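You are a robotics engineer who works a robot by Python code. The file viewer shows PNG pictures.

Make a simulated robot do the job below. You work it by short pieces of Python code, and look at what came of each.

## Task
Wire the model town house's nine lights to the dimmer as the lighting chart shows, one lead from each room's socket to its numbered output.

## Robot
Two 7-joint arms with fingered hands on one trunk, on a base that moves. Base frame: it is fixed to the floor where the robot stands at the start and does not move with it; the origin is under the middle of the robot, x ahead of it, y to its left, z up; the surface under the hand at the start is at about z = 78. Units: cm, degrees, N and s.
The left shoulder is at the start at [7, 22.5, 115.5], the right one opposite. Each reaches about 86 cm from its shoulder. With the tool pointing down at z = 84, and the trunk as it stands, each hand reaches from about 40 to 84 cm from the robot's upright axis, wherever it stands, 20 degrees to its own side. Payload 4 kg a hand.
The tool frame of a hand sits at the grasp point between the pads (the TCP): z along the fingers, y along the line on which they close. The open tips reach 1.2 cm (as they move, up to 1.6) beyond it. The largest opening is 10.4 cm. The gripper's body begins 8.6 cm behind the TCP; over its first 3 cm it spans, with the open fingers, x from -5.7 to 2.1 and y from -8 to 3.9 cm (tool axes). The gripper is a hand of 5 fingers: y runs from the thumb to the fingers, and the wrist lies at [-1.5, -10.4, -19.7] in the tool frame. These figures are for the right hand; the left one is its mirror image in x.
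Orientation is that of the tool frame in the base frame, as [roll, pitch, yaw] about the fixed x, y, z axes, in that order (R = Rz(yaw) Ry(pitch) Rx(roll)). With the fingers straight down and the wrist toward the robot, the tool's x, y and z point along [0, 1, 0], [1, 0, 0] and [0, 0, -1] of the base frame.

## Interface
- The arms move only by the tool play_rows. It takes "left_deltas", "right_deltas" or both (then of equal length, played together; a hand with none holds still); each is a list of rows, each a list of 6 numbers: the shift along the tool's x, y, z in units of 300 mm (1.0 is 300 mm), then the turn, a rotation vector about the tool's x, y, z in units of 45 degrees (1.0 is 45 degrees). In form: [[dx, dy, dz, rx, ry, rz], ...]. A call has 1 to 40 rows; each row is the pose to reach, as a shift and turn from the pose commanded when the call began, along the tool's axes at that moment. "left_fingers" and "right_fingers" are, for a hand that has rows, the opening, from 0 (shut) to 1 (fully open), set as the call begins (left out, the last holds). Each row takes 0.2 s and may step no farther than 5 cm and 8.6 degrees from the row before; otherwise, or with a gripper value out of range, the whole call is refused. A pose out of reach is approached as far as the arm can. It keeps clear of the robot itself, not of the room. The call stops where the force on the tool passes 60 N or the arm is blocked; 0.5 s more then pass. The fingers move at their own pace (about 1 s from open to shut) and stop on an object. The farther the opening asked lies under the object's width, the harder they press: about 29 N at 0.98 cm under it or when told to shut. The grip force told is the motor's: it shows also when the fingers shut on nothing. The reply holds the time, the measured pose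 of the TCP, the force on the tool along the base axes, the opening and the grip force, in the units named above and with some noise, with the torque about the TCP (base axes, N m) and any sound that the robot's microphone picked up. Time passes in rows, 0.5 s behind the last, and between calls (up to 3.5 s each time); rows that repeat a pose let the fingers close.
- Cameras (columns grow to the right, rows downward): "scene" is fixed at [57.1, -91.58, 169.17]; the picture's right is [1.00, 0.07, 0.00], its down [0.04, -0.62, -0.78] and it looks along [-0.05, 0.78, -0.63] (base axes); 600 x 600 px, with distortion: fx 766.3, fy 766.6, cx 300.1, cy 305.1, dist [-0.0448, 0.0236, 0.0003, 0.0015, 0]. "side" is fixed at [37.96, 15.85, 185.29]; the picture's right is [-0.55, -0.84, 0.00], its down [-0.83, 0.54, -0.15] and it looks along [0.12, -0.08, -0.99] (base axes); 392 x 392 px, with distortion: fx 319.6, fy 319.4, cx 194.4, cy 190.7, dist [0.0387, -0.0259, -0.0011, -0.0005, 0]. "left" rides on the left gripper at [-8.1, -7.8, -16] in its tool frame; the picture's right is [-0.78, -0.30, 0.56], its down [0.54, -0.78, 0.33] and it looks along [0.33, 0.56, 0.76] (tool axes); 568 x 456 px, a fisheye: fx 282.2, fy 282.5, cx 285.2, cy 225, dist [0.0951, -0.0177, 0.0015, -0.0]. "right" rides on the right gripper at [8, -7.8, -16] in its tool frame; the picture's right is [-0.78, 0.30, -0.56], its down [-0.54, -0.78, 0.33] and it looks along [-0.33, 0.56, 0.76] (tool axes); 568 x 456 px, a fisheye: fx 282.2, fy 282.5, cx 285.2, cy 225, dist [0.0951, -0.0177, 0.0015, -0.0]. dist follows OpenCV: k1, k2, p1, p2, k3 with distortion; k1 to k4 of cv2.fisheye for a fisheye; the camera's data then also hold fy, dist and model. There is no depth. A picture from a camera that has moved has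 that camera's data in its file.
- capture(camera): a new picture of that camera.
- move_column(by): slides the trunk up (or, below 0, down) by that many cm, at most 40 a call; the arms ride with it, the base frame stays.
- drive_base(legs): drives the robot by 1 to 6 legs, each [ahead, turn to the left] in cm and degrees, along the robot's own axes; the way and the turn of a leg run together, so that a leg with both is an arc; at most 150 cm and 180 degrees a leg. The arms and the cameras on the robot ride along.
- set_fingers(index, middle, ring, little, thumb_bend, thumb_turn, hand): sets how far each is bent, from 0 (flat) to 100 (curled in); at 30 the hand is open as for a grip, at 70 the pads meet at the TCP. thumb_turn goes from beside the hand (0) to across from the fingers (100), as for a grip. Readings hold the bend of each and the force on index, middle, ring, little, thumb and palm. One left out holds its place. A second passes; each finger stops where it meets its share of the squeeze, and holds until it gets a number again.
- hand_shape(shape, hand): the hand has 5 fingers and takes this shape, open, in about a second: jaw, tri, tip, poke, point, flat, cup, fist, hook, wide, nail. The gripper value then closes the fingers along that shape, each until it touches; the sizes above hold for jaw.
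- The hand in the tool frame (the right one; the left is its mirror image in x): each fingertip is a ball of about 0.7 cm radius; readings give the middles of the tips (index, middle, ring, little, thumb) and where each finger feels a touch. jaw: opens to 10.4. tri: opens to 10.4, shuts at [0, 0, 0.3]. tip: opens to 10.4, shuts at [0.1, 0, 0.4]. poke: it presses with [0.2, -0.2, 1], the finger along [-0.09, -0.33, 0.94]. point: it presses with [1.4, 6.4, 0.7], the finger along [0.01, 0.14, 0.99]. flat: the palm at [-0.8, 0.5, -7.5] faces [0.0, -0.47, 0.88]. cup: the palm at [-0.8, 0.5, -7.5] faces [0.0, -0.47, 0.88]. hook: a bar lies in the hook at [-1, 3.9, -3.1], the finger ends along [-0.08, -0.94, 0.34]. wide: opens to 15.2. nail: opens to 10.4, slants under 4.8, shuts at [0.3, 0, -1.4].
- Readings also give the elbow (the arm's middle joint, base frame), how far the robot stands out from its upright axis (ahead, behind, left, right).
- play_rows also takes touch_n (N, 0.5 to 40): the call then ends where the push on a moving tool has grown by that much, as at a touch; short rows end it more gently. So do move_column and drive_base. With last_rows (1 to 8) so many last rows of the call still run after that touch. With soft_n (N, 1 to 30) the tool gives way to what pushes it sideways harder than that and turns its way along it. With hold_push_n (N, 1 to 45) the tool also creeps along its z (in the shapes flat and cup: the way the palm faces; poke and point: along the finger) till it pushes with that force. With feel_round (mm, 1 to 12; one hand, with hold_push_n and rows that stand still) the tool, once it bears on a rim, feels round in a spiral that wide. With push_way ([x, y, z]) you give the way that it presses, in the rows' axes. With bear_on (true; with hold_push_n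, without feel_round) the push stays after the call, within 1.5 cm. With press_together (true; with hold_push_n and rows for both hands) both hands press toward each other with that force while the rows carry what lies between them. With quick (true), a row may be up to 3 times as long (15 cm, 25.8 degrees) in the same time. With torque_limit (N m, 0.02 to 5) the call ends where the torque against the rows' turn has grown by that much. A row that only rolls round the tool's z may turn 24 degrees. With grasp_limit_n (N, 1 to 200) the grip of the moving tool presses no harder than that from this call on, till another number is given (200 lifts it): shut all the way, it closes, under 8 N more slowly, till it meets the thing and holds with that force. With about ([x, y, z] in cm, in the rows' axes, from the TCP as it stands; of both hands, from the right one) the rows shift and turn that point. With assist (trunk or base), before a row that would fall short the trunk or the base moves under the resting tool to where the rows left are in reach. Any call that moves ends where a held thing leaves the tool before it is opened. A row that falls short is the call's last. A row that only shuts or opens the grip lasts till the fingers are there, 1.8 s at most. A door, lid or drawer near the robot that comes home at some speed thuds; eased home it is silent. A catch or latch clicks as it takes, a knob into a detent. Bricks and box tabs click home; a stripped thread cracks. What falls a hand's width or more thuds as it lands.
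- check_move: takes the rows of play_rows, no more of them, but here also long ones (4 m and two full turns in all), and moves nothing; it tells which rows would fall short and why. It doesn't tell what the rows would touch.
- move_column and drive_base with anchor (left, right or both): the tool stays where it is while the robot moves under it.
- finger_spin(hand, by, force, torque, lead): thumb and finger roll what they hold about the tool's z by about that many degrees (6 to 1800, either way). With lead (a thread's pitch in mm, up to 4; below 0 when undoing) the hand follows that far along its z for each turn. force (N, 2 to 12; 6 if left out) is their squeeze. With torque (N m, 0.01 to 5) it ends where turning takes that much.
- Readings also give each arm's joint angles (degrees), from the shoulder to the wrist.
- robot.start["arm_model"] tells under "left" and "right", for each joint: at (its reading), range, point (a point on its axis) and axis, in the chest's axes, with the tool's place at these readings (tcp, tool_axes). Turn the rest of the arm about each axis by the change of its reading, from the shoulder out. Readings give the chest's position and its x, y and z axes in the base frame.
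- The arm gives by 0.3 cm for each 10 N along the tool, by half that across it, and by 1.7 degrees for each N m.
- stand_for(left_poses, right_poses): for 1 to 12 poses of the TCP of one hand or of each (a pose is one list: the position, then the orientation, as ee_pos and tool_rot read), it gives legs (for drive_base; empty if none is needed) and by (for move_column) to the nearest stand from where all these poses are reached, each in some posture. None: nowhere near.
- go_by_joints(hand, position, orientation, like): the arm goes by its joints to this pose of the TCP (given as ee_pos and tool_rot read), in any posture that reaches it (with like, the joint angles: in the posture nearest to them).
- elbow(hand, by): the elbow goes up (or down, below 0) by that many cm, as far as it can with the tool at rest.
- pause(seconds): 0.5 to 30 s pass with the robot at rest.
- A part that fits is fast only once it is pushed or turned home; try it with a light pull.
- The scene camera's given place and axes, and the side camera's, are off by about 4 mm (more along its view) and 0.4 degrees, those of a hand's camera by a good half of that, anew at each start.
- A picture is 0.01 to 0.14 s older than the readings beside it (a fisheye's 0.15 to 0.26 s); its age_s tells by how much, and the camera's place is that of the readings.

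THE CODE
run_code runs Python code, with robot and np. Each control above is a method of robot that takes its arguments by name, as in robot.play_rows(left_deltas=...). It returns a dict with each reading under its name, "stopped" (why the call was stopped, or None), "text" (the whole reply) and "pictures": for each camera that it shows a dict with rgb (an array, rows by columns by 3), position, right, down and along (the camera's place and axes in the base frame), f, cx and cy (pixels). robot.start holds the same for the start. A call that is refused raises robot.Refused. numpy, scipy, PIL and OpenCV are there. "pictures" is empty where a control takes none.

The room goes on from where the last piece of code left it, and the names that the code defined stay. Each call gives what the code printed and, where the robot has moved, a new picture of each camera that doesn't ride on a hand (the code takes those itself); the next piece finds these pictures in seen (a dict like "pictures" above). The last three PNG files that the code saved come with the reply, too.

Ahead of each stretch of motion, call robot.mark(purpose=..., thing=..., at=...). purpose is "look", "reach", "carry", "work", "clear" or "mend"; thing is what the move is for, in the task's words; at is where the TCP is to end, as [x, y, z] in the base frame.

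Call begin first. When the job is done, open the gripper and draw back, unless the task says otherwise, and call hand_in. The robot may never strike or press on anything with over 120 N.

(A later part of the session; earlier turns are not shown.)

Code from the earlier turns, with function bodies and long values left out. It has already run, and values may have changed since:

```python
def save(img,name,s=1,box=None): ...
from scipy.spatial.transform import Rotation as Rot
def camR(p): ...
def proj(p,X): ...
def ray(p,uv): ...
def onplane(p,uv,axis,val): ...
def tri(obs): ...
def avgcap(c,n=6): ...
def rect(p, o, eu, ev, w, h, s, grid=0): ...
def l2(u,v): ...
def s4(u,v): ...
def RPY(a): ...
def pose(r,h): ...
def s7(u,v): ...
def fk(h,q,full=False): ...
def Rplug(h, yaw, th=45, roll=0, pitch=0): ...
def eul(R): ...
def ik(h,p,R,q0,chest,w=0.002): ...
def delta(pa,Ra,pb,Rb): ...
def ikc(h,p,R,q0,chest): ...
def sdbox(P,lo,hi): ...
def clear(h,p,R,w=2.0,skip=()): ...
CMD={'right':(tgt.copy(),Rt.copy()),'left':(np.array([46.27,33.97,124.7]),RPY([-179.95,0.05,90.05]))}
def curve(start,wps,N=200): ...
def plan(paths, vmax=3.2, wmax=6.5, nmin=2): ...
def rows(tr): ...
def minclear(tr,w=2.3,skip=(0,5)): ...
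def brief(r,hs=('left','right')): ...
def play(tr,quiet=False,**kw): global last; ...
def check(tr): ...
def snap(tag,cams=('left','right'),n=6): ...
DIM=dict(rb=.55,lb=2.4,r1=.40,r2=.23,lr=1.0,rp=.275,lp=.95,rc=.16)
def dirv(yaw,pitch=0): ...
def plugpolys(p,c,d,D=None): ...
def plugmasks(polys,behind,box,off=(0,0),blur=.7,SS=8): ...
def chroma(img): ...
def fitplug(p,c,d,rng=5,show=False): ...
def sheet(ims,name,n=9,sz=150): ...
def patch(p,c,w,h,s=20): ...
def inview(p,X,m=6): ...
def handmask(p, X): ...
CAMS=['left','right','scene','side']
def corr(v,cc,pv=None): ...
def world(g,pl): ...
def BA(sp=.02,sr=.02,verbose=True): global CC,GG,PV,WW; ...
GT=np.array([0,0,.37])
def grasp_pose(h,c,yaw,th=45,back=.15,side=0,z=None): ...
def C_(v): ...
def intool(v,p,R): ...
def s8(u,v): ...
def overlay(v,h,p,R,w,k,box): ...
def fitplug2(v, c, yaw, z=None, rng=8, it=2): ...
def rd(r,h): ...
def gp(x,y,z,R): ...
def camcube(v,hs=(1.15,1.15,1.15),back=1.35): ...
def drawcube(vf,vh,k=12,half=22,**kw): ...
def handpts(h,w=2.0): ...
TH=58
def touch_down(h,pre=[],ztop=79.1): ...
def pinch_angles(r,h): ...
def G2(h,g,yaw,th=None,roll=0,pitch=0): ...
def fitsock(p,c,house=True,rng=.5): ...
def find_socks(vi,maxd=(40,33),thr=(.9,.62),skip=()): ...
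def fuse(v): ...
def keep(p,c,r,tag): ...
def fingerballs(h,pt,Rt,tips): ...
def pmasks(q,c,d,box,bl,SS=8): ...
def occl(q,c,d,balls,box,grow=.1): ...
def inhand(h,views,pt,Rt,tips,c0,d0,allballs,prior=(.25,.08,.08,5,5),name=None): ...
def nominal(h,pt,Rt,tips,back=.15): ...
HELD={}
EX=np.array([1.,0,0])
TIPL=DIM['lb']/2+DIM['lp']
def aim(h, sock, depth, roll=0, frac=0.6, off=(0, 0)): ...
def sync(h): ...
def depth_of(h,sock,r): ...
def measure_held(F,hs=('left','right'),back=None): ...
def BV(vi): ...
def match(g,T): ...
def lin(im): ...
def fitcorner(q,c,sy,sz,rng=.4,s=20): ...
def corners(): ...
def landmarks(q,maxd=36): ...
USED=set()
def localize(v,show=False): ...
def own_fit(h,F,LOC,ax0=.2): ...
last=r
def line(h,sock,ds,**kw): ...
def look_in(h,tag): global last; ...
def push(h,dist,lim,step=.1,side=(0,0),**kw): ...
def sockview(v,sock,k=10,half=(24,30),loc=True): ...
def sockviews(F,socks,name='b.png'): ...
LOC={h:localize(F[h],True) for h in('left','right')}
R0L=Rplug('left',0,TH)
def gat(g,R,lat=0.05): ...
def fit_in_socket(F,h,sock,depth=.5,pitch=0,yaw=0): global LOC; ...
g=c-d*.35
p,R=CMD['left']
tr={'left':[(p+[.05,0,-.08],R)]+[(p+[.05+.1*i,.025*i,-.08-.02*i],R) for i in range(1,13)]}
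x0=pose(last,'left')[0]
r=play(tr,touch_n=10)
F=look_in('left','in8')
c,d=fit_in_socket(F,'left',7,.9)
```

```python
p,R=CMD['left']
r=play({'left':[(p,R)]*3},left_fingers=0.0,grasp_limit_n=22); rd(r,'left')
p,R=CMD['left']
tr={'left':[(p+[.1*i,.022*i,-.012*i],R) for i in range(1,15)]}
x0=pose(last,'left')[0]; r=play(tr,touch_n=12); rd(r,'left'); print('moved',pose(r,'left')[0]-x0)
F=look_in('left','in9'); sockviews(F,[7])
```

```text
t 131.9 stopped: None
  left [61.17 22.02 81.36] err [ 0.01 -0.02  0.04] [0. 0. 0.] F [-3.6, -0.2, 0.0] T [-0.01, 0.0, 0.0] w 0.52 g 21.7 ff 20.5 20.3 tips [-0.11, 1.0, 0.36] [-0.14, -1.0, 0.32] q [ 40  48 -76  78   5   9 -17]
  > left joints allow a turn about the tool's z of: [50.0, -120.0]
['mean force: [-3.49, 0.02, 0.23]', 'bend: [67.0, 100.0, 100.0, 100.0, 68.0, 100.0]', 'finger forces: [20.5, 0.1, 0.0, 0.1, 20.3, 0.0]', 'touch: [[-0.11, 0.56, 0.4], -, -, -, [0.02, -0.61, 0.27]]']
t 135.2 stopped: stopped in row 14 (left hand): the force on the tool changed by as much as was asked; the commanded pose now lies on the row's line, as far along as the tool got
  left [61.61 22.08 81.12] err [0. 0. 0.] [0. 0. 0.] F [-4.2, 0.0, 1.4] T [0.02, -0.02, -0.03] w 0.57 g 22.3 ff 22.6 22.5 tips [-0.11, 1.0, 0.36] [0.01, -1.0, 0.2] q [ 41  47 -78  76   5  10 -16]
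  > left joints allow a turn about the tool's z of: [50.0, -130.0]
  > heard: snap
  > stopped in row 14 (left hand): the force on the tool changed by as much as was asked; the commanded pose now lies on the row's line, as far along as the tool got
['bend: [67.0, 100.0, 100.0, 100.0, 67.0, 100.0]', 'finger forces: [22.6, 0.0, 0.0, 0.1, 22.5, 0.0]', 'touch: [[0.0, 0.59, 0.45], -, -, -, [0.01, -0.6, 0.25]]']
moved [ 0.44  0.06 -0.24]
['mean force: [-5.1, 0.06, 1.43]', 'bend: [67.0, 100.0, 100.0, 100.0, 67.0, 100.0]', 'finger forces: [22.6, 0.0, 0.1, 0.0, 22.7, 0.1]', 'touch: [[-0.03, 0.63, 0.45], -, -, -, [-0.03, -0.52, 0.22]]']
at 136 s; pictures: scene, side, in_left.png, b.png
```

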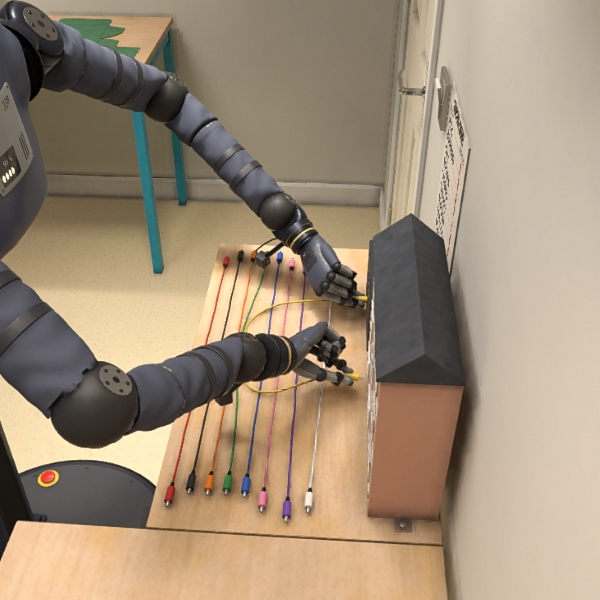

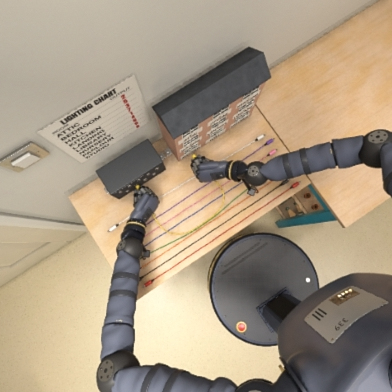

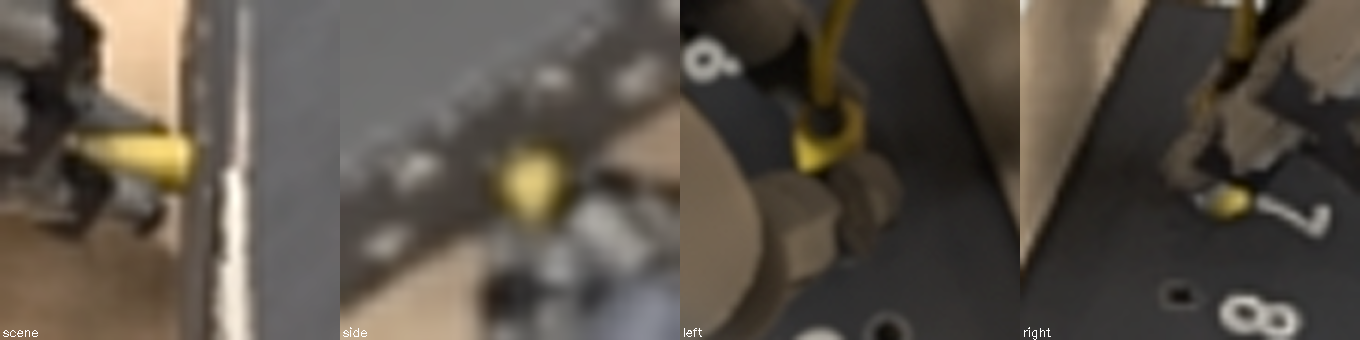

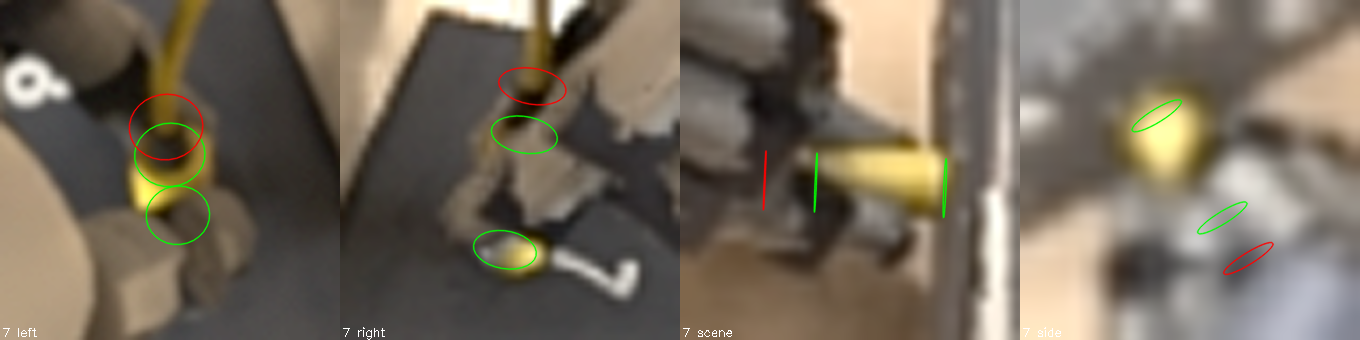

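```python
USED.add(7)
p,R=CMD['left']
r=play({'left':[(p+[-.1*i,-.02*i,.02*i],R) for i in range(1,7)]+[(p+[-.6,-.12,.12],R)]*2}); rd(r,'left')
```

```text
t 137.4 stopped: None
  left [61.39 21.93 81.24] err [ 0.38 -0.03 -0.  ] [0.2 0.  0.2] F [4.7, 0.0, 0.1] T [-0.03, -0.06, -0.02] w 0.54 g 22.2 ff 21.1 21.3 tips [-0.11, 1.0, 0.36] [0.01, -1.0, 0.2] q [ 40  48 -77  77   5  10 -17]
  > left joints allow a turn about the tool's z of: [50.0, -130.0]
['mean force: [4.45, 0.5, -0.34]', 'bend: [67.0, 100.0, 100.0, 100.0, 67.0, 100.0]', 'finger forces: [21.1, 0.0, 0.1, 0.2, 21.3, 0.0]', 'touch: [[-0.04, 0.59, 0.4], -, -, -, [0.1, -0.49, 0.22]]']
at 137 s; pictures: scene, side
```

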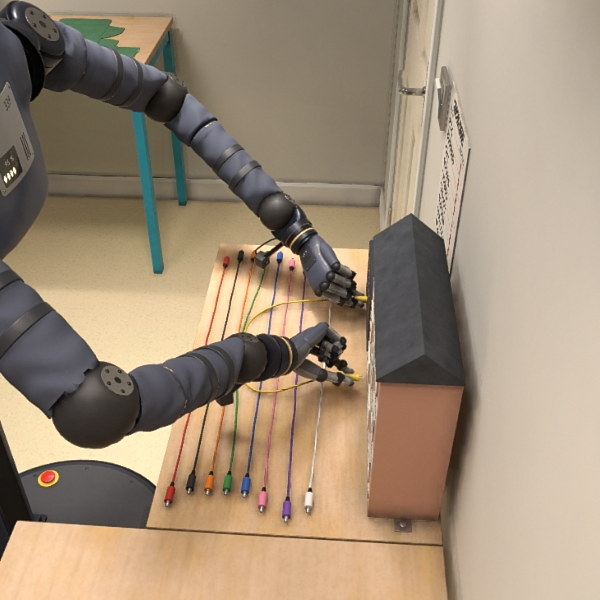

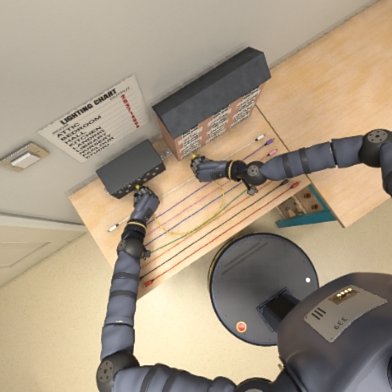

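```python
CMD['left']=(CMD['left'][0]+[.19,0,0],CMD['left'][1]); p,R=CMD['left']
robot.mark(purpose='clear',thing='the yellow lead, in output 7',at=list(p+[-2.5,0,3.5]))
tr={'left':[(p+[.15,0,0],R)]*2+plan({'left':[(p+[-.6,0,1.5],R),(p+[-2.5,0,3.5],R)]},vmax=1.2)['left']}
r=play(tr,left_fingers=0.18)
def settle(tag,cams=CAMS,n=6):
    global last
    last=robot.pause(seconds=.5); return snap(tag,cams,n)
F=settle('seat1',n=10)
c,d=fit_in_socket(F,'left',7,.95); sockviews(F,[7,'KITCHEN'])
for h in LOC: print(h,LOC[h][1].round(2),last[h+'_ee_pos'],CMD[h][0].round(2))
for cam,q in(('left',LOC['left'][0]),('right',LOC['right'][0]),('scene',C_(F['scene']))):
    f=fitplug(q,WW[7]-[1.2,0,0],EX,rng=3); print(cam,np.round(f[0]-proj(q,WW[7]-[1.2,0,0]),2),round(f[1],2),np.round(onplane(q,f[0],0 if cam!='scene' else 1,(WW[7]-[1.2,0,0])[0 if cam!='scene' else 1])-WW[7],2))
```

```text
t 139.2 stopped: None
  left [58.73 21.87 84.71] err [ 0.03 -0.09 -0.03] [0.2 0.1 0.2] F [0.2, 0.1, 0.2] T [-0.05, 0.0, -0.01] w 1.99 g 0.0 ff 0.0 0.1 tips [-0.08, 1.56, 0.45] [-0.06, -1.85, 0.33] q [ 40  54 -76  89   5   4 -16]
  > left joints allow a turn about the tool's z of: [50.0, -110.0]
  inhand left ax,lat,up,yaw,pitch [-0.01  0.02  0.02 -0.97  0.72] sd [0.01 0.01 0.   0.35 0.26]
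  centre [61.85 21.86 81.13] dir [1.    0.017 0.013] depth 0.94 axis at face - socket [0.   0.   0.03]
left [58.65 21.82 84.7 ] [58.74, 21.85, 84.68] [58.7  21.96 84.74]
right [59.63  0.62 81.79] [59.48, 0.57, 81.8] [59.63  0.64 81.82]
left [-0.27 -0.06] 0.22 [-1.2  -0.01  0.02]
right [0.02 0.43] 0.24 [-1.2  -0.09  0.02]
scene [0.23 0.17] 0.25 [-1.15  0.   -0.04]
at 140 s; pictures: scene, side, a.png, b.png
```

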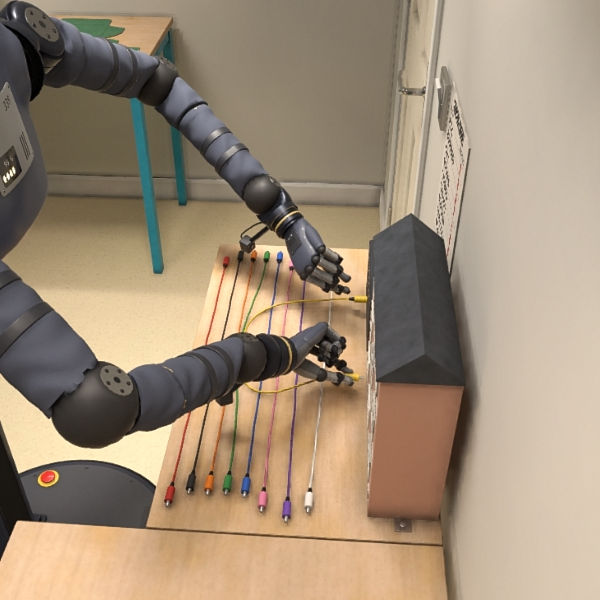

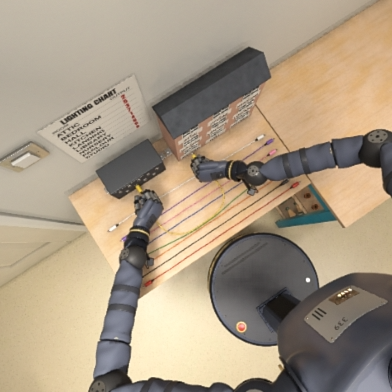

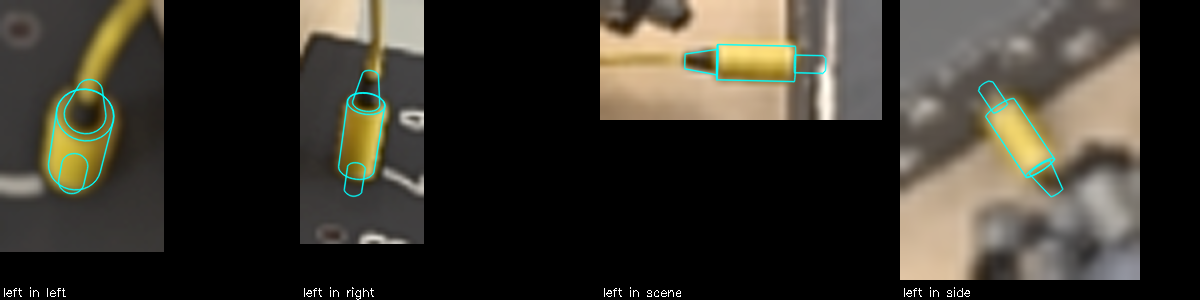

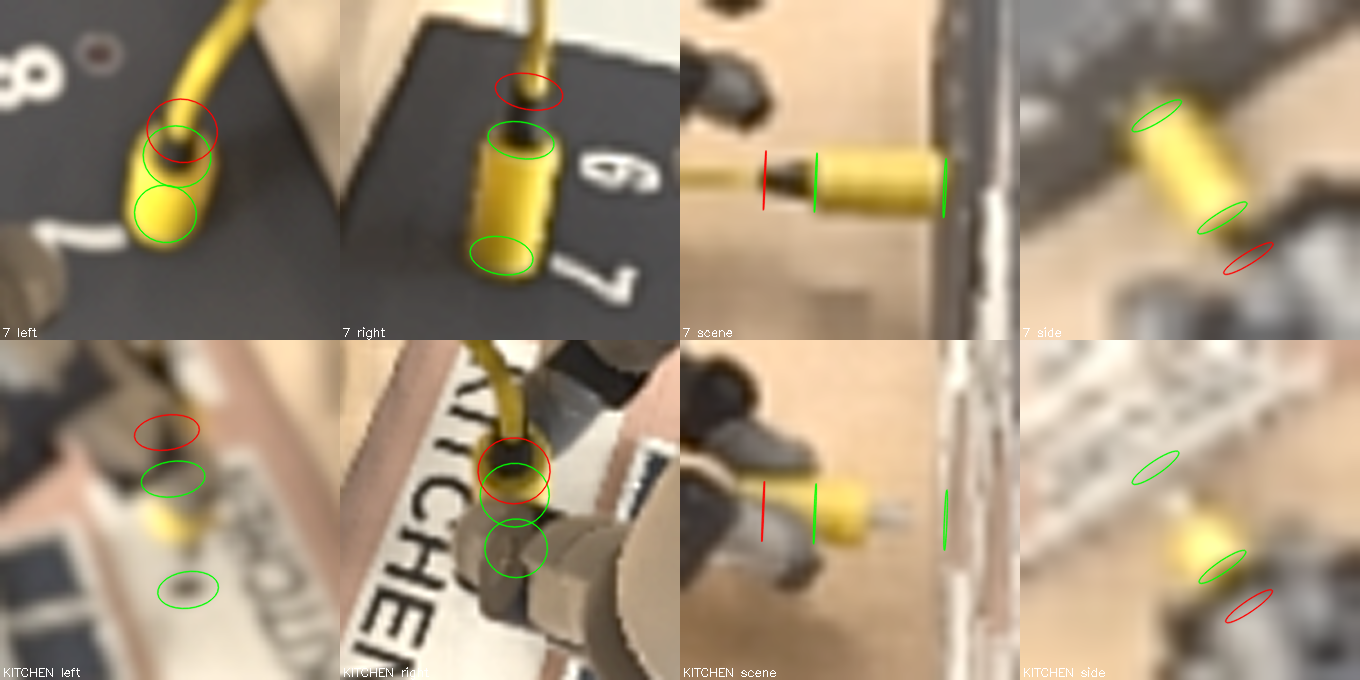

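```python
DIM['rb']=.57
sync('left'); sync('right')
Hm=measure_held(F,('right',),{'right':.5}); Ho,im=own_fit('right',F,LOC,.5)
HELD['right']=((Hm['right'][0]+Ho[0])/2,(Hm['right'][1]+Ho[1])/2)
q,pt,Rt=LOC['right']; print('tip now',(pt+Rt@(HELD['right'][0]+HELD['right'][1]*TIPL)-WW['KITCHEN']).round(2))
robot.mark(purpose='work',thing='the yellow lead, into the kitchen socket',at=list(aim('right','KITCHEN',.95)[0]))
x0=pose(last,'right')[0]
r=play(line('right','KITCHEN',[-.4,-.25,-.1,0,.1,.2,.3,.4,.5,.6,.7]),touch_n=3); rd(r,'right'); print('moved',pose(r,'right')[0]-x0)
F=settle('k1'); LOC={h:localize(F[h]) for h in('left','right')}; q,pt,Rt=LOC['right']; print('tip now',(pt+Rt@(HELD['right'][0]+HELD['right'][1]*TIPL)-WW['KITCHEN']).round(2)); rd(last,'right')
sockviews(F,['KITCHEN'])
```

```text
right tool [59.63  0.62 81.79] cmd [59.63  0.62 81.79] meas [59.48, 0.57, 81.8]
  inhand right ax,lat,up,yaw,pitch [-0.02  0.12 -0.13  3.44  0.18] sd [0.01 0.01 0.01 0.51 0.28]
  c [60.39  0.71 81.25] d [ 0.998  0.054 -0.03 ] tip [62.54  0.82 81.19]
  inhand right ax,lat,up,yaw,pitch [-0.01  0.08  0.09  0.05  0.05] sd [0.02 0.04 0.04 0.3  0.3 ]
  inhand right ax,lat,up,yaw,pitch [-0.01  0.04 -0.12  0.02  0.81] sd [0.01 0.01 0.01 0.41 0.3 ]
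   right ax 0.49 c [60.39  0.62 81.26] d [ 1.    -0.005 -0.019] tip [62.54  0.61 81.22]
tip now [-0.48  0.08 -0.12]
t 142.4 stopped: stopped in row 11 (right hand): the force on the tool changed by as much as was asked; the commanded pose now lies on the row's line, as far along as the tool got
  right [60.5   0.6  81.85] err [0. 0. 0.] [0. 0. 0.] F [-0.9, 0.6, 0.4] T [0.04, 0.02, -0.01] w 0.6 g 4.6 ff 6.1 5.8 tips [0.16, 1.07, 0.4] [0.07, -1.06, 0.31] q [ 52  24 -96  79 -28 -22  27]
  > right joints allow a turn about the tool's z of: [100.0, -50.0]
  > stopped in row 11 (right hand): the force on the tool changed by as much as was asked; the commanded pose now lies on the row's line, as far along as the tool got
['bend: [67.0, 99.0, 100.0, 100.0, 68.0, 100.0]', 'finger forces: [6.1, 0.0, 0.1, 0.0, 5.8, 0.0]', 'touch: [[0.19, 0.62, 0.39], -, -, -, [0.2, -0.44, 0.37]]']
moved [1.02 0.03 0.05]
tip now [ 0.39  0.11 -0.03]
['mean force: [-0.33, 0.23, 0.1]', 'bend: [67.0, 99.0, 100.0, 100.0, 68.0, 100.0]', 'finger forces: [5.9, 0.0, 0.0, 0.0, 6.1, 0.0]', 'touch: [[0.17, 0.53, 0.42], -, -, -, [0.18, -0.51, 0.46]]']
at 143 s; pictures: scene, side, a.png, b.png
```

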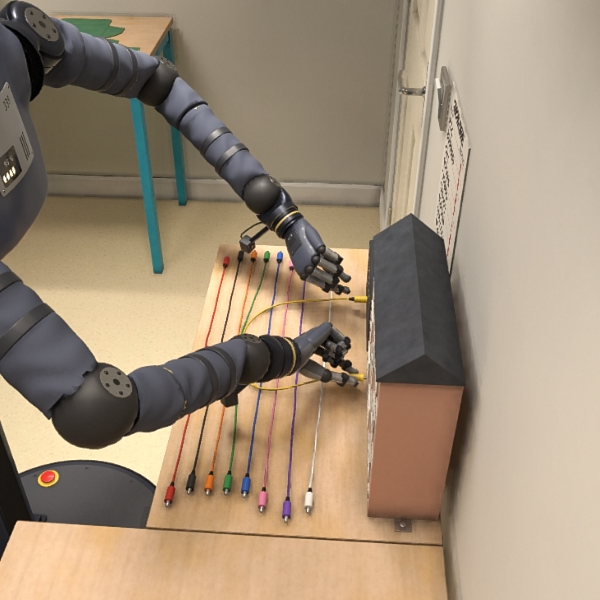

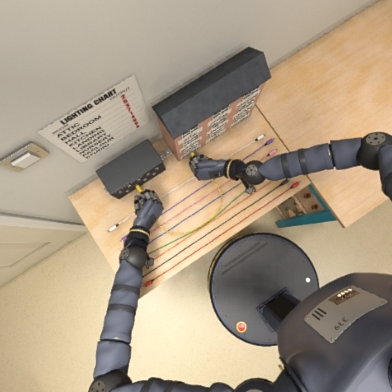

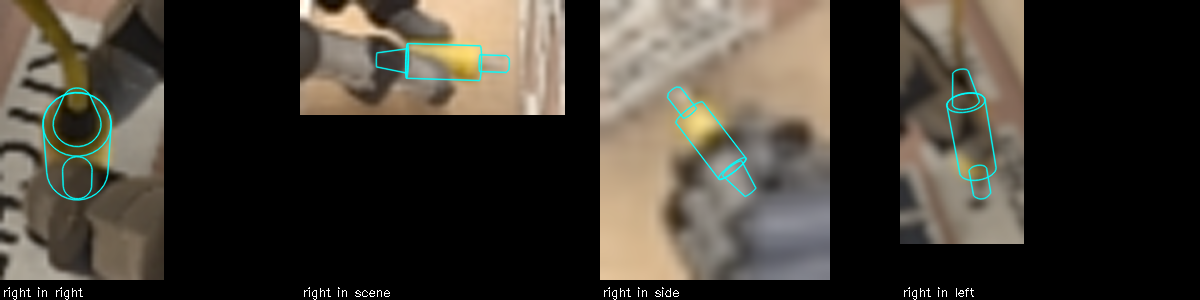

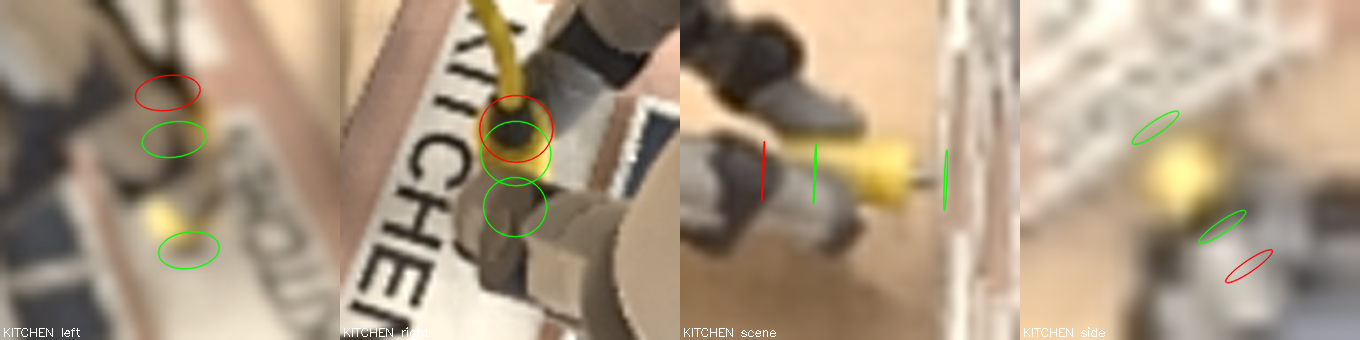

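```python
sync('right'); p,R=CMD['right']
r=play({'right':[(p,R)]*3},right_fingers=0.0,grasp_limit_n=14); rd(r,'right'); print(pinch_angles(r,'right'))
if r['right_finger forces'][0]>10 and abs(r['right_wrist_force'][2])<2.5:
    r=play({'right':[(p,R)]*3},right_fingers=0.0,grasp_limit_n=22); rd(r,'right'); print(pinch_angles(r,'right'))
F=settle('k2'); rd(last,'right'); sockviews(F,['KITCHEN'])
```

```text
t 143.7 stopped: None
  right [60.55  0.61 81.84] err [ 0.06 -0.06  0.03] [-0. -0. -0.] F [-1.0, -1.5, 1.0] T [-0.01, -0.02, -0.02] w 0.55 g 14.2 ff 12.5 13.0 tips [0.36, 0.98, 0.35] [0.06, -0.98, 0.33] q [ 52  24 -96  79 -28 -22  27]
  > right joints allow a turn about the tool's z of: [100.0, -50.0]
['mean force: [-0.69, -0.35, 0.39]', 'bend: [67.0, 100.0, 100.0, 100.0, 68.0, 100.0]', 'finger forces: [12.5, 0.0, 0.1, 0.0, 13.0, 0.0]', 'touch: [[0.37, 0.56, 0.48], -, -, -, [0.22, -0.52, 0.34]]']
[10, 17]
t 144.8 stopped: None
  right [60.43  0.71 81.87] err [-0.06  0.04  0.06] [-0. -0. -0.] F [-0.1, -0.5, 1.3] T [-0.02, -0.04, -0.02] w 0.44 g 10.2 ff 12.3 13.5 tips [0.09, 1.03, 0.39] [0.06, -0.98, 0.33] q [ 52  24 -96  79 -28 -22  27]
  > right joints allow a turn about the tool's z of: [100.0, -50.0]
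['mean force: [-0.97, -0.4, -0.03]', 'bend: [67.0, 100.0, 100.0, 100.0, 69.0, 100.0]', 'finger forces: [12.3, 0.0, 0.0, 0.0, 13.5, 0.0]', 'touch: [[0.23, 0.57, 0.52], -, -, -, [0.19, -0.5, 0.43]]']
[22, 19]
['mean force: [-0.72, 0.04, -0.25]', 'bend: [66.0, 100.0, 100.0, 100.0, 69.0, 100.0]', 'finger forces: [9.4, 0.0, 0.1, 0.0, 9.6, 0.0]', 'touch: [[0.16, 0.75, 0.56], -, -, -, [0.2, -0.53, 0.4]]']
at 145 s; pictures: scene, side, b.png
```

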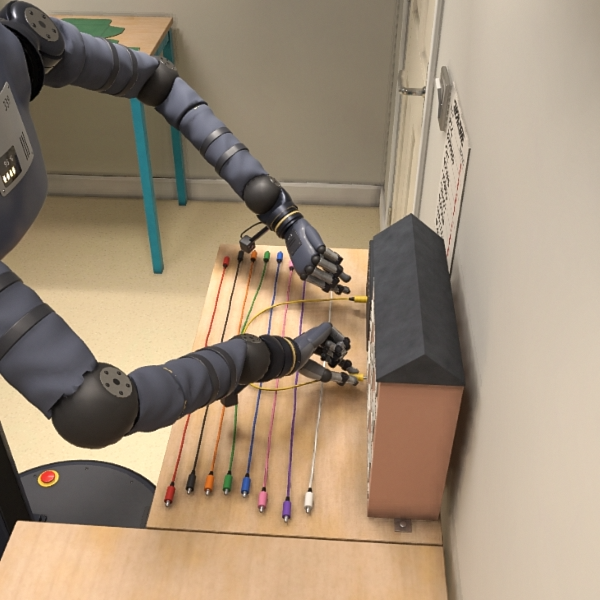

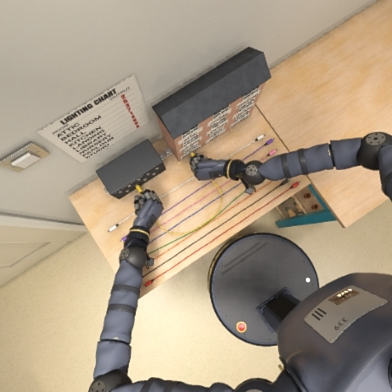

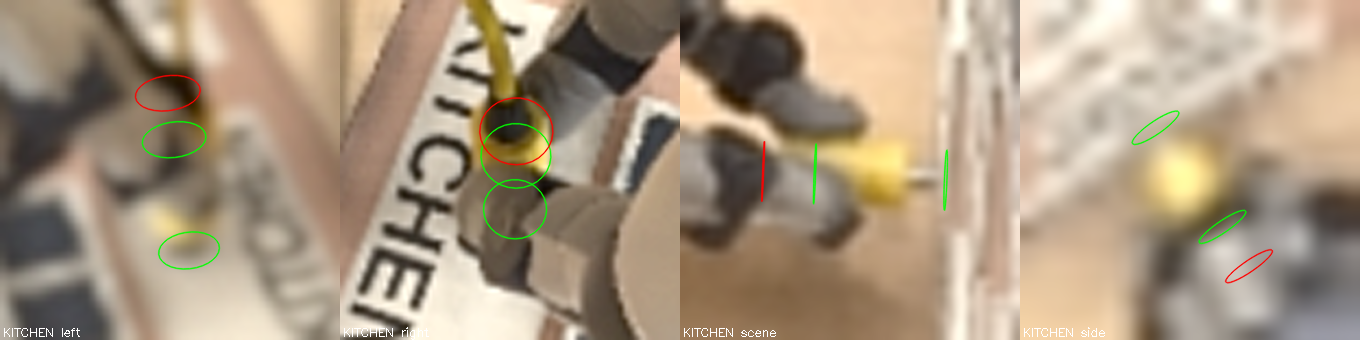

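```python
p,R=CMD['right']
tr={'right':[(p+[.08*i,-.015*i,0],R) for i in range(1,10)]}
x0=pose(last,'right')[0]; r=play(tr,touch_n=4.5); rd(r,'right'); print('moved',pose(r,'right')[0]-x0)
p,R=CMD['right']
r=play({'right':[(p,R),(p+[-.1,0,-.1],R),(p+[-.15,0,-.25],R),(p+[-.15,0,-.33],R)]},right_fingers=0.16)
F=settle('k3'); c,d=fit_in_socket(F,'right','KITCHEN',.45); sockviews(F,['KITCHEN']); print(LOC['right'][1].round(2),CMD['right'][0].round(2),'G',(LOC['right'][1]+LOC['right'][2]@GT).round(2))
```

```text
t 147.6 stopped: stopped in row 9 (right hand): the force on the tool changed by as much as was asked; the commanded pose now lies on the row's line, as far along as the tool got
  right [60.52  0.72 82.1 ] err [0. 0. 0.] [0. 0. 0.] F [-1.4, 0.6, 2.4] T [0.03, -0.05, 0.03] w 0.33 g 21.9 ff 0.0 0.1 tips [0.28, 0.49, 0.26] [-0.08, -0.38, 0.09] q [ 52  24 -96  79 -28 -21  26]
  > right joints allow a turn about the tool's z of: [100.0, -50.0]
  > stopped in row 9 (right hand): the force on the tool changed by as much as was asked; the commanded pose now lies on the row's line, as far along as the tool got
['bend: [71.0, 100.0, 100.0, 100.0, 70.0, 100.0]', 'finger forces: [0.0, 0.0, 0.0, 0.0, 0.1, 0.1]']
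moved [0.08 0.   0.22]
t 149.3 stopped: None
  right [60.46  0.49 81.59] err [ 0.09 -0.23 -0.18] [-0.1 -0.5 -0.7] F [-0.1, -0.5, 0.1] T [0.0, -0.03, 0.01] w 1.56 g 0.0 ff 0.0 0.0 tips [-0.03, 1.46, 0.47] [-0.03, -1.72, 0.32] q [ 51  24 -95  78 -30 -21  27]
  > right joints allow a turn about the tool's z of: [100.0, -50.0]
  inhand right ax,lat,up,yaw,pitch [-0.09  0.05 -0.29  1.5   7.92] sd [0.02 0.01 0.01 0.31 0.21]
  centre [61.22  0.68 81.04] dir [0.99  0.026 0.137] depth 0.34 axis at face - socket [ 0.    0.09 -0.04]
[60.55  0.5  81.6 ] [60.37  0.72 81.77] G [60.86  0.49 81.4 ]
at 150 s; pictures: scene, side, a.png, b.png
```

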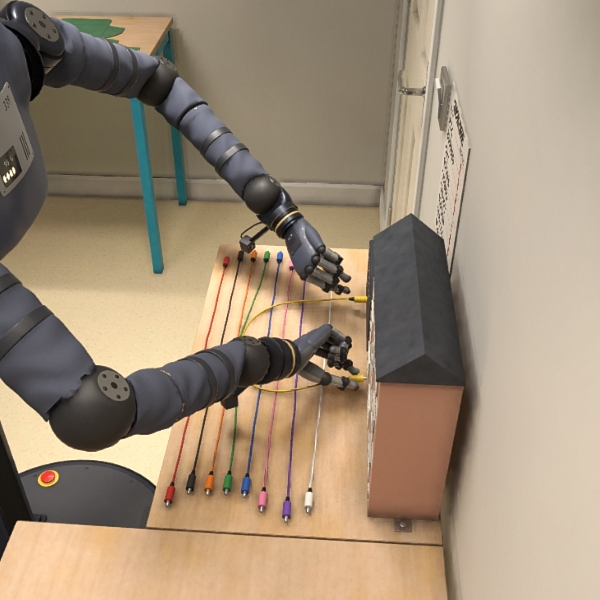

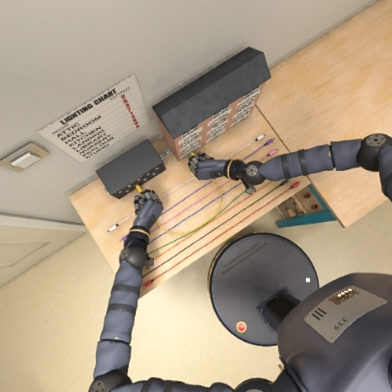

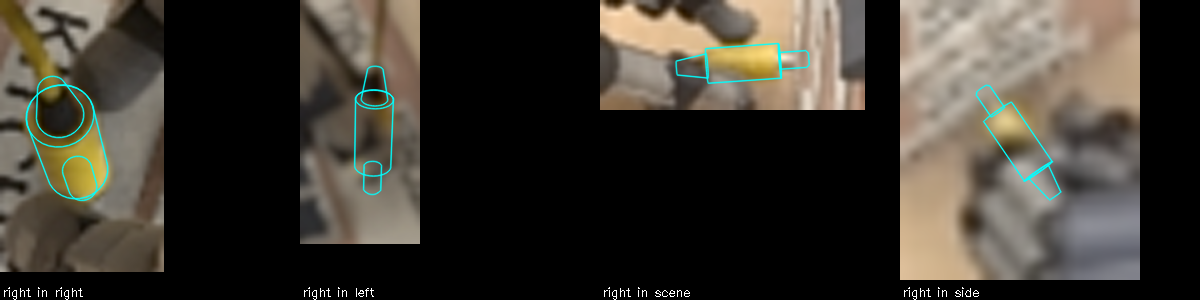

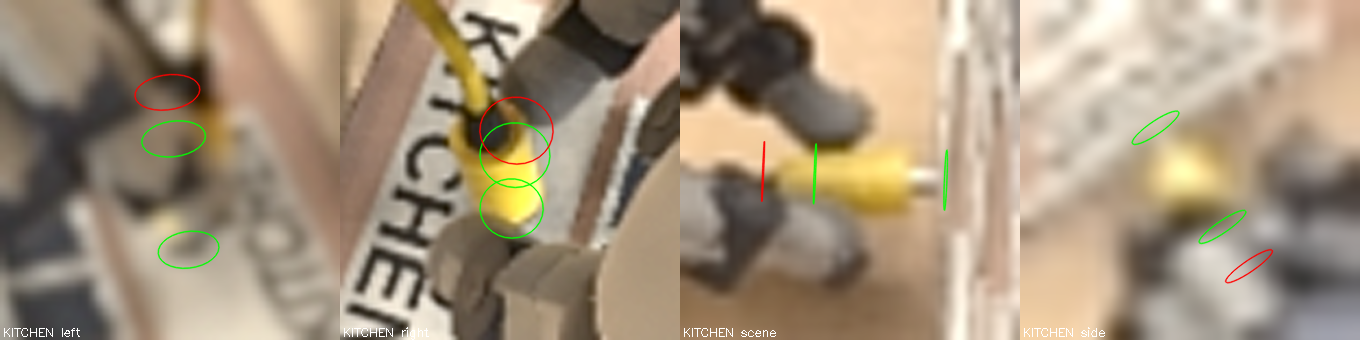

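```python
def regrip(h,c,d,roll=0,back=.35,dz=.05,quiet=False):
    sync(h); R=Rplug(h,0,TH,roll); g=c-d*back+[0,0,dz]
    r=play(plan({h:[gat(g,R,0.0)]},vmax=.4),quiet=True)
    r=play({h:[CMD[h]]*4},left_fingers=0.0,grasp_limit_n=22,quiet=True) if h=='left' else play({h:[CMD[h]]*4},right_fingers=0.0,grasp_limit_n=22,quiet=True)
    print(h,'regrip: g',r[h+'_gripper_force'],'ff',r[h+'_finger forces'][0],r[h+'_finger forces'][4],'angles',pinch_angles(r,h),'F',r[h+'_mean force'],r['stopped'])
    return r
def level_push(h,sock,c,d,lim=16,travel=2.0,lat=None):
    p,R=CMD[h]; t=(WW[sock][0]-c[0])/d[0]; piv=c+d*t; rv=np.cross(d,EX); tr=[]
    for s in(.35,.7,1):
        Q=Rot.from_rotvec(rv*s).as_matrix(); tr.append((piv+Q@(p-piv)+(WW[sock]-piv)*.5*s,Q@R))
    p,R=tr[-1]; free=.95-(TIPL-t); k=(.022 if h=='left' else -.015) if lat is None else lat
    for i in range(1,int(travel/.125)+1):
        x=.125*i; over=max(0,x-free*.4)*.75; tr.append((p+[x,k*10*over,-.06*over],R))
    x0=pose(last,h)[0]; r=play({h:tr},touch_n=lim); print('moved',pose(r,h)[0]-x0,'angles',pinch_angles(r,h),'snap' in r['text']); return r
r=regrip('right',c,d)
if r['right_finger forces'][0]>17:
    r=level_push('right','KITCHEN',c,d)
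F=settle('k4'); rd(last,'right'); sockviews(F,['KITCHEN'])
```

```text
right regrip: g 0.1 ff 0.1 0.0 angles None F [-0.28, 0.02, 0.27] None
['mean force: [0.29, -0.26, -0.39]', 'bend: [71.0, 95.0, 97.0, 98.0, 69.0, 100.0]', 'finger forces: [0.5, 0.0, 0.0, 0.0, 0.0, 0.1]', 'touch: [[-0.17, 0.53, -1.08], -, -, -, -]']
at 153 s; pictures: scene, side, b.png
```

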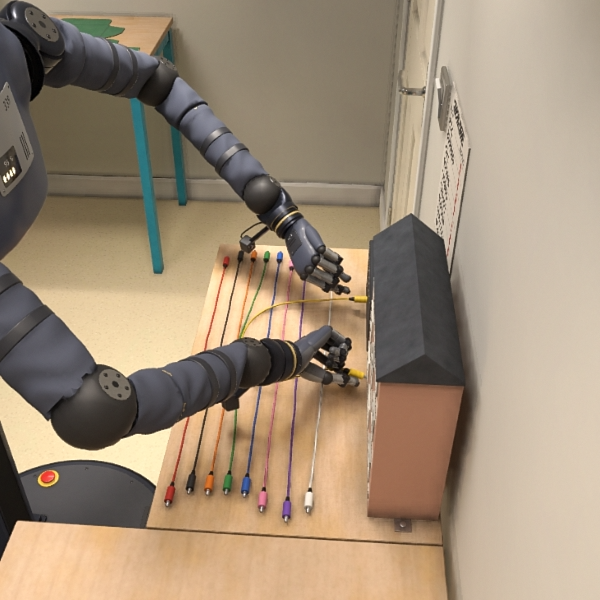

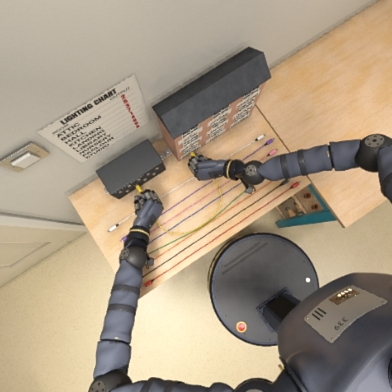

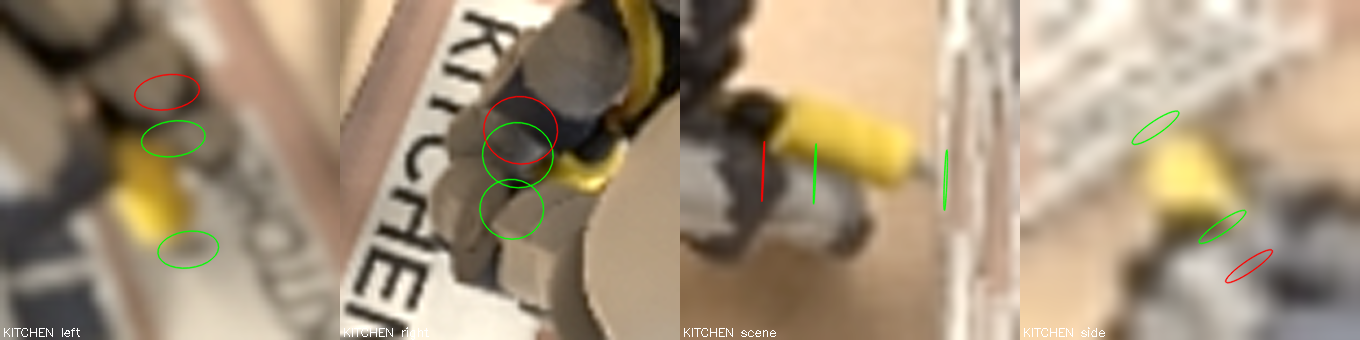

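```python
brief(last,['right']); LOC={h:localize(F[h]) for h in('left','right')}; print(LOC['right'][1].round(2),CMD['right'][0].round(2))
sync('right'); p,R=CMD['right']
robot.mark(purpose='mend',thing='the yellow lead, into the kitchen socket',at=list(p+[0,0,-1]))
r=play({'right':[(p+[.03*i,0,-.14*i],R) for i in range(1,8)]})
F=settle('k5'); rd(last,'right'); sockviews(F,['KITCHEN'])
```

```text
t 153.0 stopped: None
  right [60.69  0.64 81.27] err [ 0.13 -0.03  0.03] [-0.4  0.1 -0.2] F [-0.5, -0.9, -0.3] T [0.0, 0.03, 0.0] w 0.0 g 13.3 ff 0.5 0.0 tips [0.32, 0.05, 0.35] [-0.17, -0.7, 0.23] q [ 51  23 -95  77 -30 -20  26]
[60.61  0.7  81.2 ] [60.56  0.67 81.24]
t 154.6 stopped: stopped in row 6 (right hand): the held thing left the tool; the commanded pose is now the measured one
  right [60.61  0.72 80.57] err [0. 0. 0.] [0. 0. 0.] F [-0.6, 0.6, -0.4] T [-0.03, 0.0, 0.02] w 0.0 g 14.9 ff 0.0 0.0 tips [0.22, 0.19, 0.42] [-0.35, -0.66, 0.34] q [ 50  22 -94  76 -31 -19  27]
  > right joints allow a turn about the tool's z of: [20.0, -50.0]
  > stopped in row 6 (right hand): the held thing left the tool; the commanded pose is now the measured one
['mean force: [0.2, 0.38, 0.01]', 'bend: [70.0, 99.0, 100.0, 100.0, 70.0, 100.0]', 'finger forces: [0.3, 0.0, 0.0, 0.1, 0.0, 0.0]']
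at 155 s; pictures: scene, side, b.png
```

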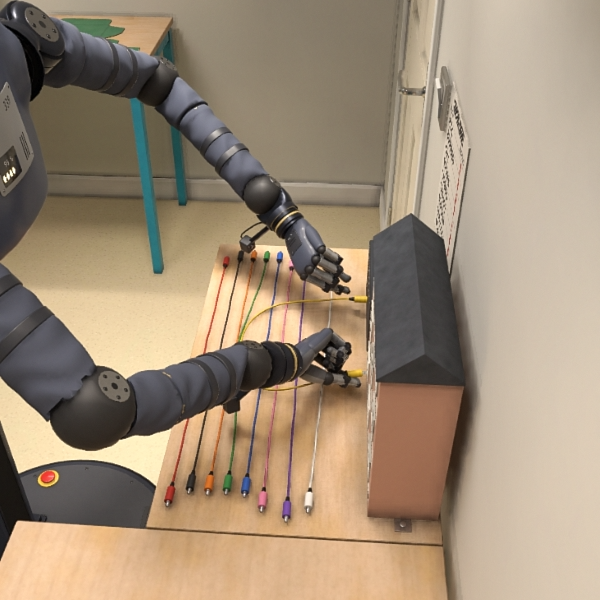

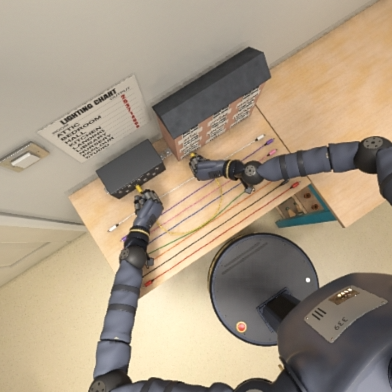

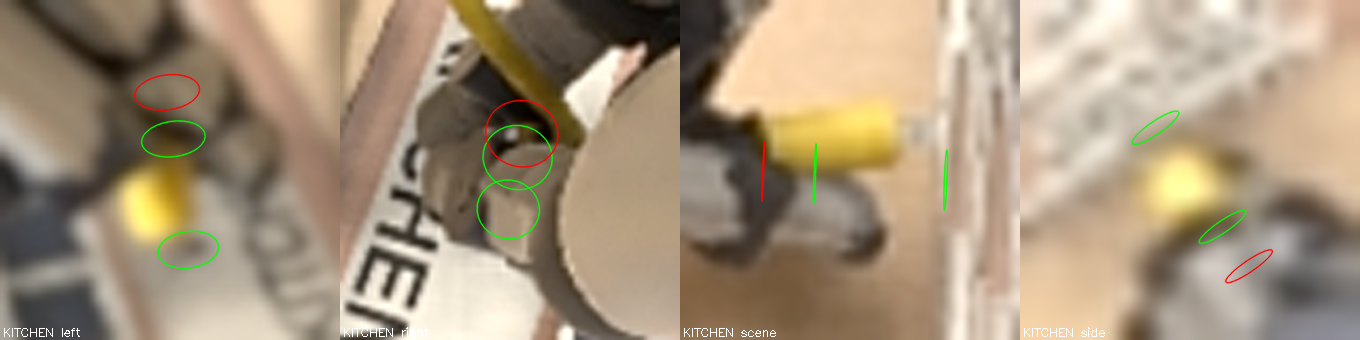

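```python
LOC={h:localize(F[h]) for h in('left','right')}; sync('right'); p,R=CMD['right']; print(p)
R=Rplug('right',0,56)
robot.mark(purpose='mend',thing='the yellow lead, house end',at=[59.6,.7,79.3])
tr=plan({'right':[(np.array([59.9,.7,80.1]),R),(np.array([59.5,.7,79.3]),R)]},vmax=.4); print(minclear(tr,.1))
r=play(tr)
r=play({'right':[CMD['right']]*4},right_fingers=0.24,grasp_limit_n=5)
F=settle('k6'); rd(last,'right')
save(F['right']['rgb'],'r.png',4,(170,150,400,380)); save(F['scene']['rgb'],'s.png',9,(290,340,390,420))
```

```text
[60.70547389  0.73489589 80.62506225]
{'right': {'house': (2.82, 1, 0), 'table': (1.03, 1, 5)}}
t 157.0 stopped: None
  right [59.56  0.55 79.35] err [ 0.06 -0.15  0.05] [-0.1  0.  -0.2] F [-0.1, 0.0, 0.0] T [0.0, 0.03, -0.04] w 0.0 g 10.3 ff 0.1 0.1 tips [0.29, -0.02, 0.29] [-0.38, -0.74, 0.34] q [ 48  23 -94  76 -31 -19  27]
  > right joints allow a turn about the tool's z of: [20.0, -50.0]
t 158.8 stopped: None
  right [59.56  0.54 79.36] err [ 0.06 -0.16  0.06] [-0.1  0.  -0.1] F [-0.7, 0.7, -0.4] T [0.03, 0.03, 0.01] w 2.3 g 0.0 ff 0.0 0.0 tips [0.0, 2.01, 0.35] [-0.01, -2.1, 0.33] q [ 48  23 -94  76 -31 -19  27]
  > right joints allow a turn about the tool's z of: [20.0, -50.0]
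['mean force: [0.14, -0.48, -0.12]', 'bend: [59.0, 93.0, 95.0, 96.0, 61.0, 100.0]', 'finger forces: [0.0, 0.0, 0.0, 0.1, 0.0, 0.1]']
at 159 s; pictures: scene, side, r.png, s.png
```

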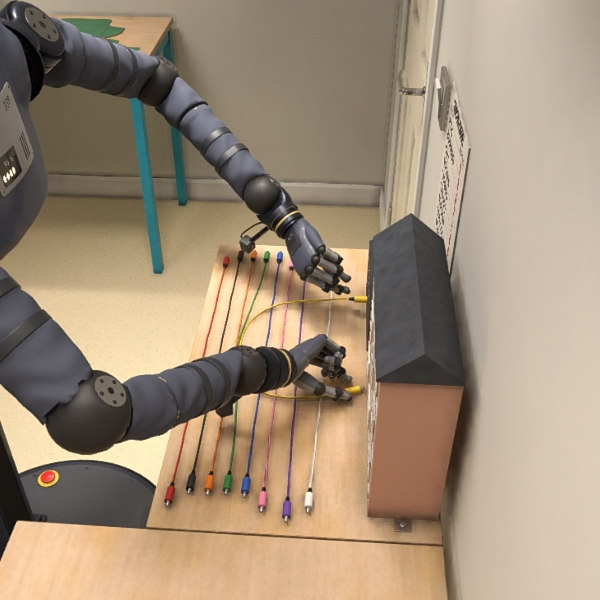

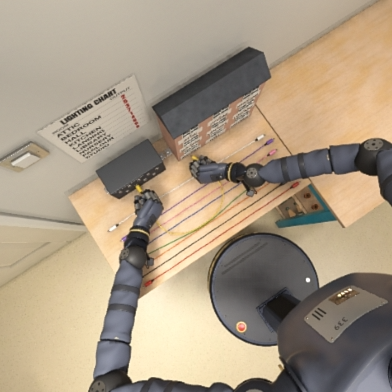

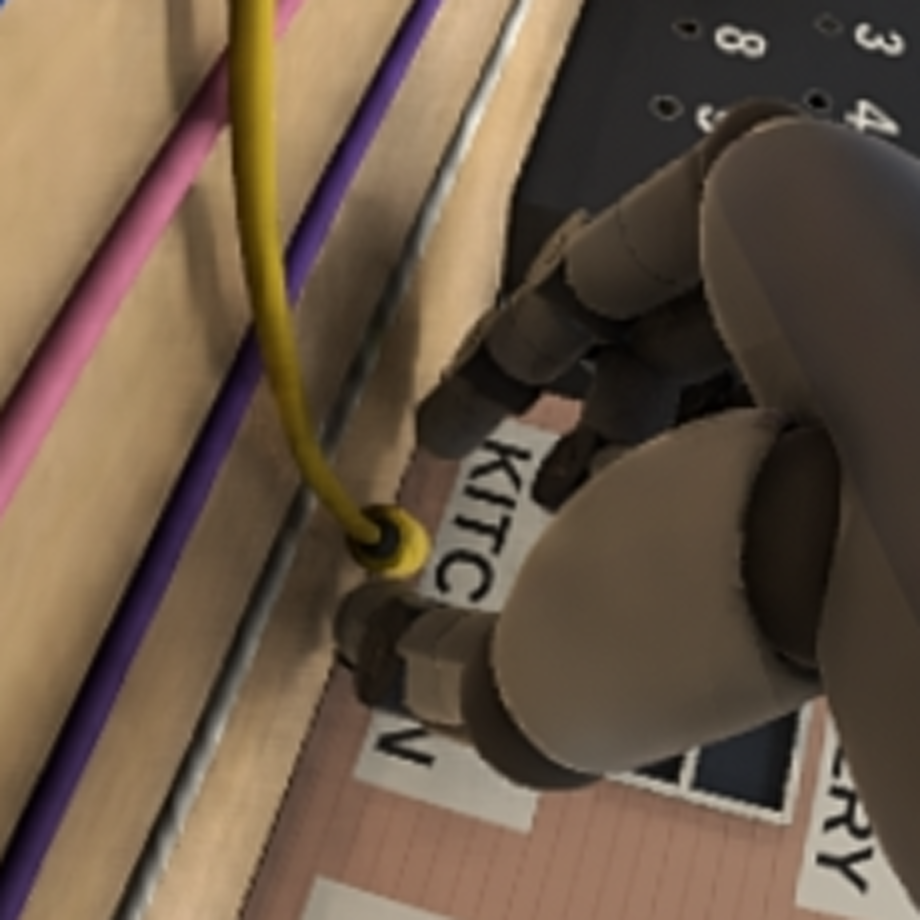

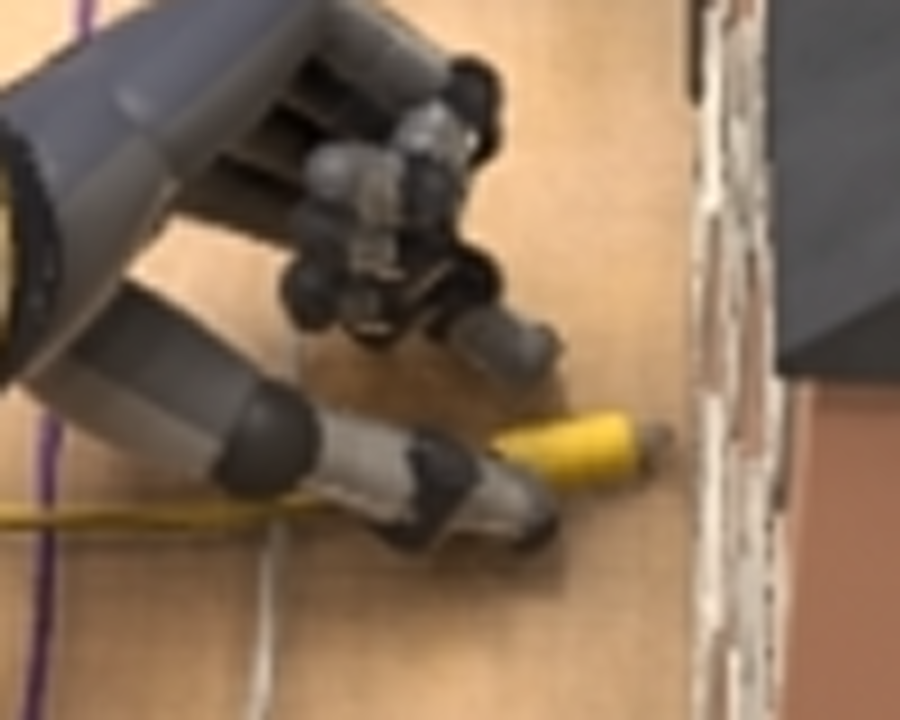

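```python
LOC={h:localize(F[h]) for h in('left','right')}; sync('right'); q,pt,Rt=LOC['right']
balls=fingerballs('right',pt,Rt,F['right']['tips'])
c,d,ims=inhand('right',[(q,2),(C_(F['scene']),2),(C_(F['side']),1),(LOC['left'][0],1)],pt,Rplug('right',20,TH),F['right']['tips'],np.array([60.6,.3,78.57]),dirv(20),balls,prior=(.5,.5,.02,10,1))
sheet(ims,'a.png',4,300); yaw=np.degrees(np.arctan2(d[1],d[0])); print(c.round(2),yaw,pt.round(2))
```

```text
inhand right ax,lat,up,yaw,pitch [ 0.13  0.02 -0.03  0.02  1.37] sd [0.02 0.01 0.01 0.26 0.28]
[60.72  0.36 78.54] 20.024401523590473 [59.52  0.58 79.29]
at 159 s; pictures: a.png
```

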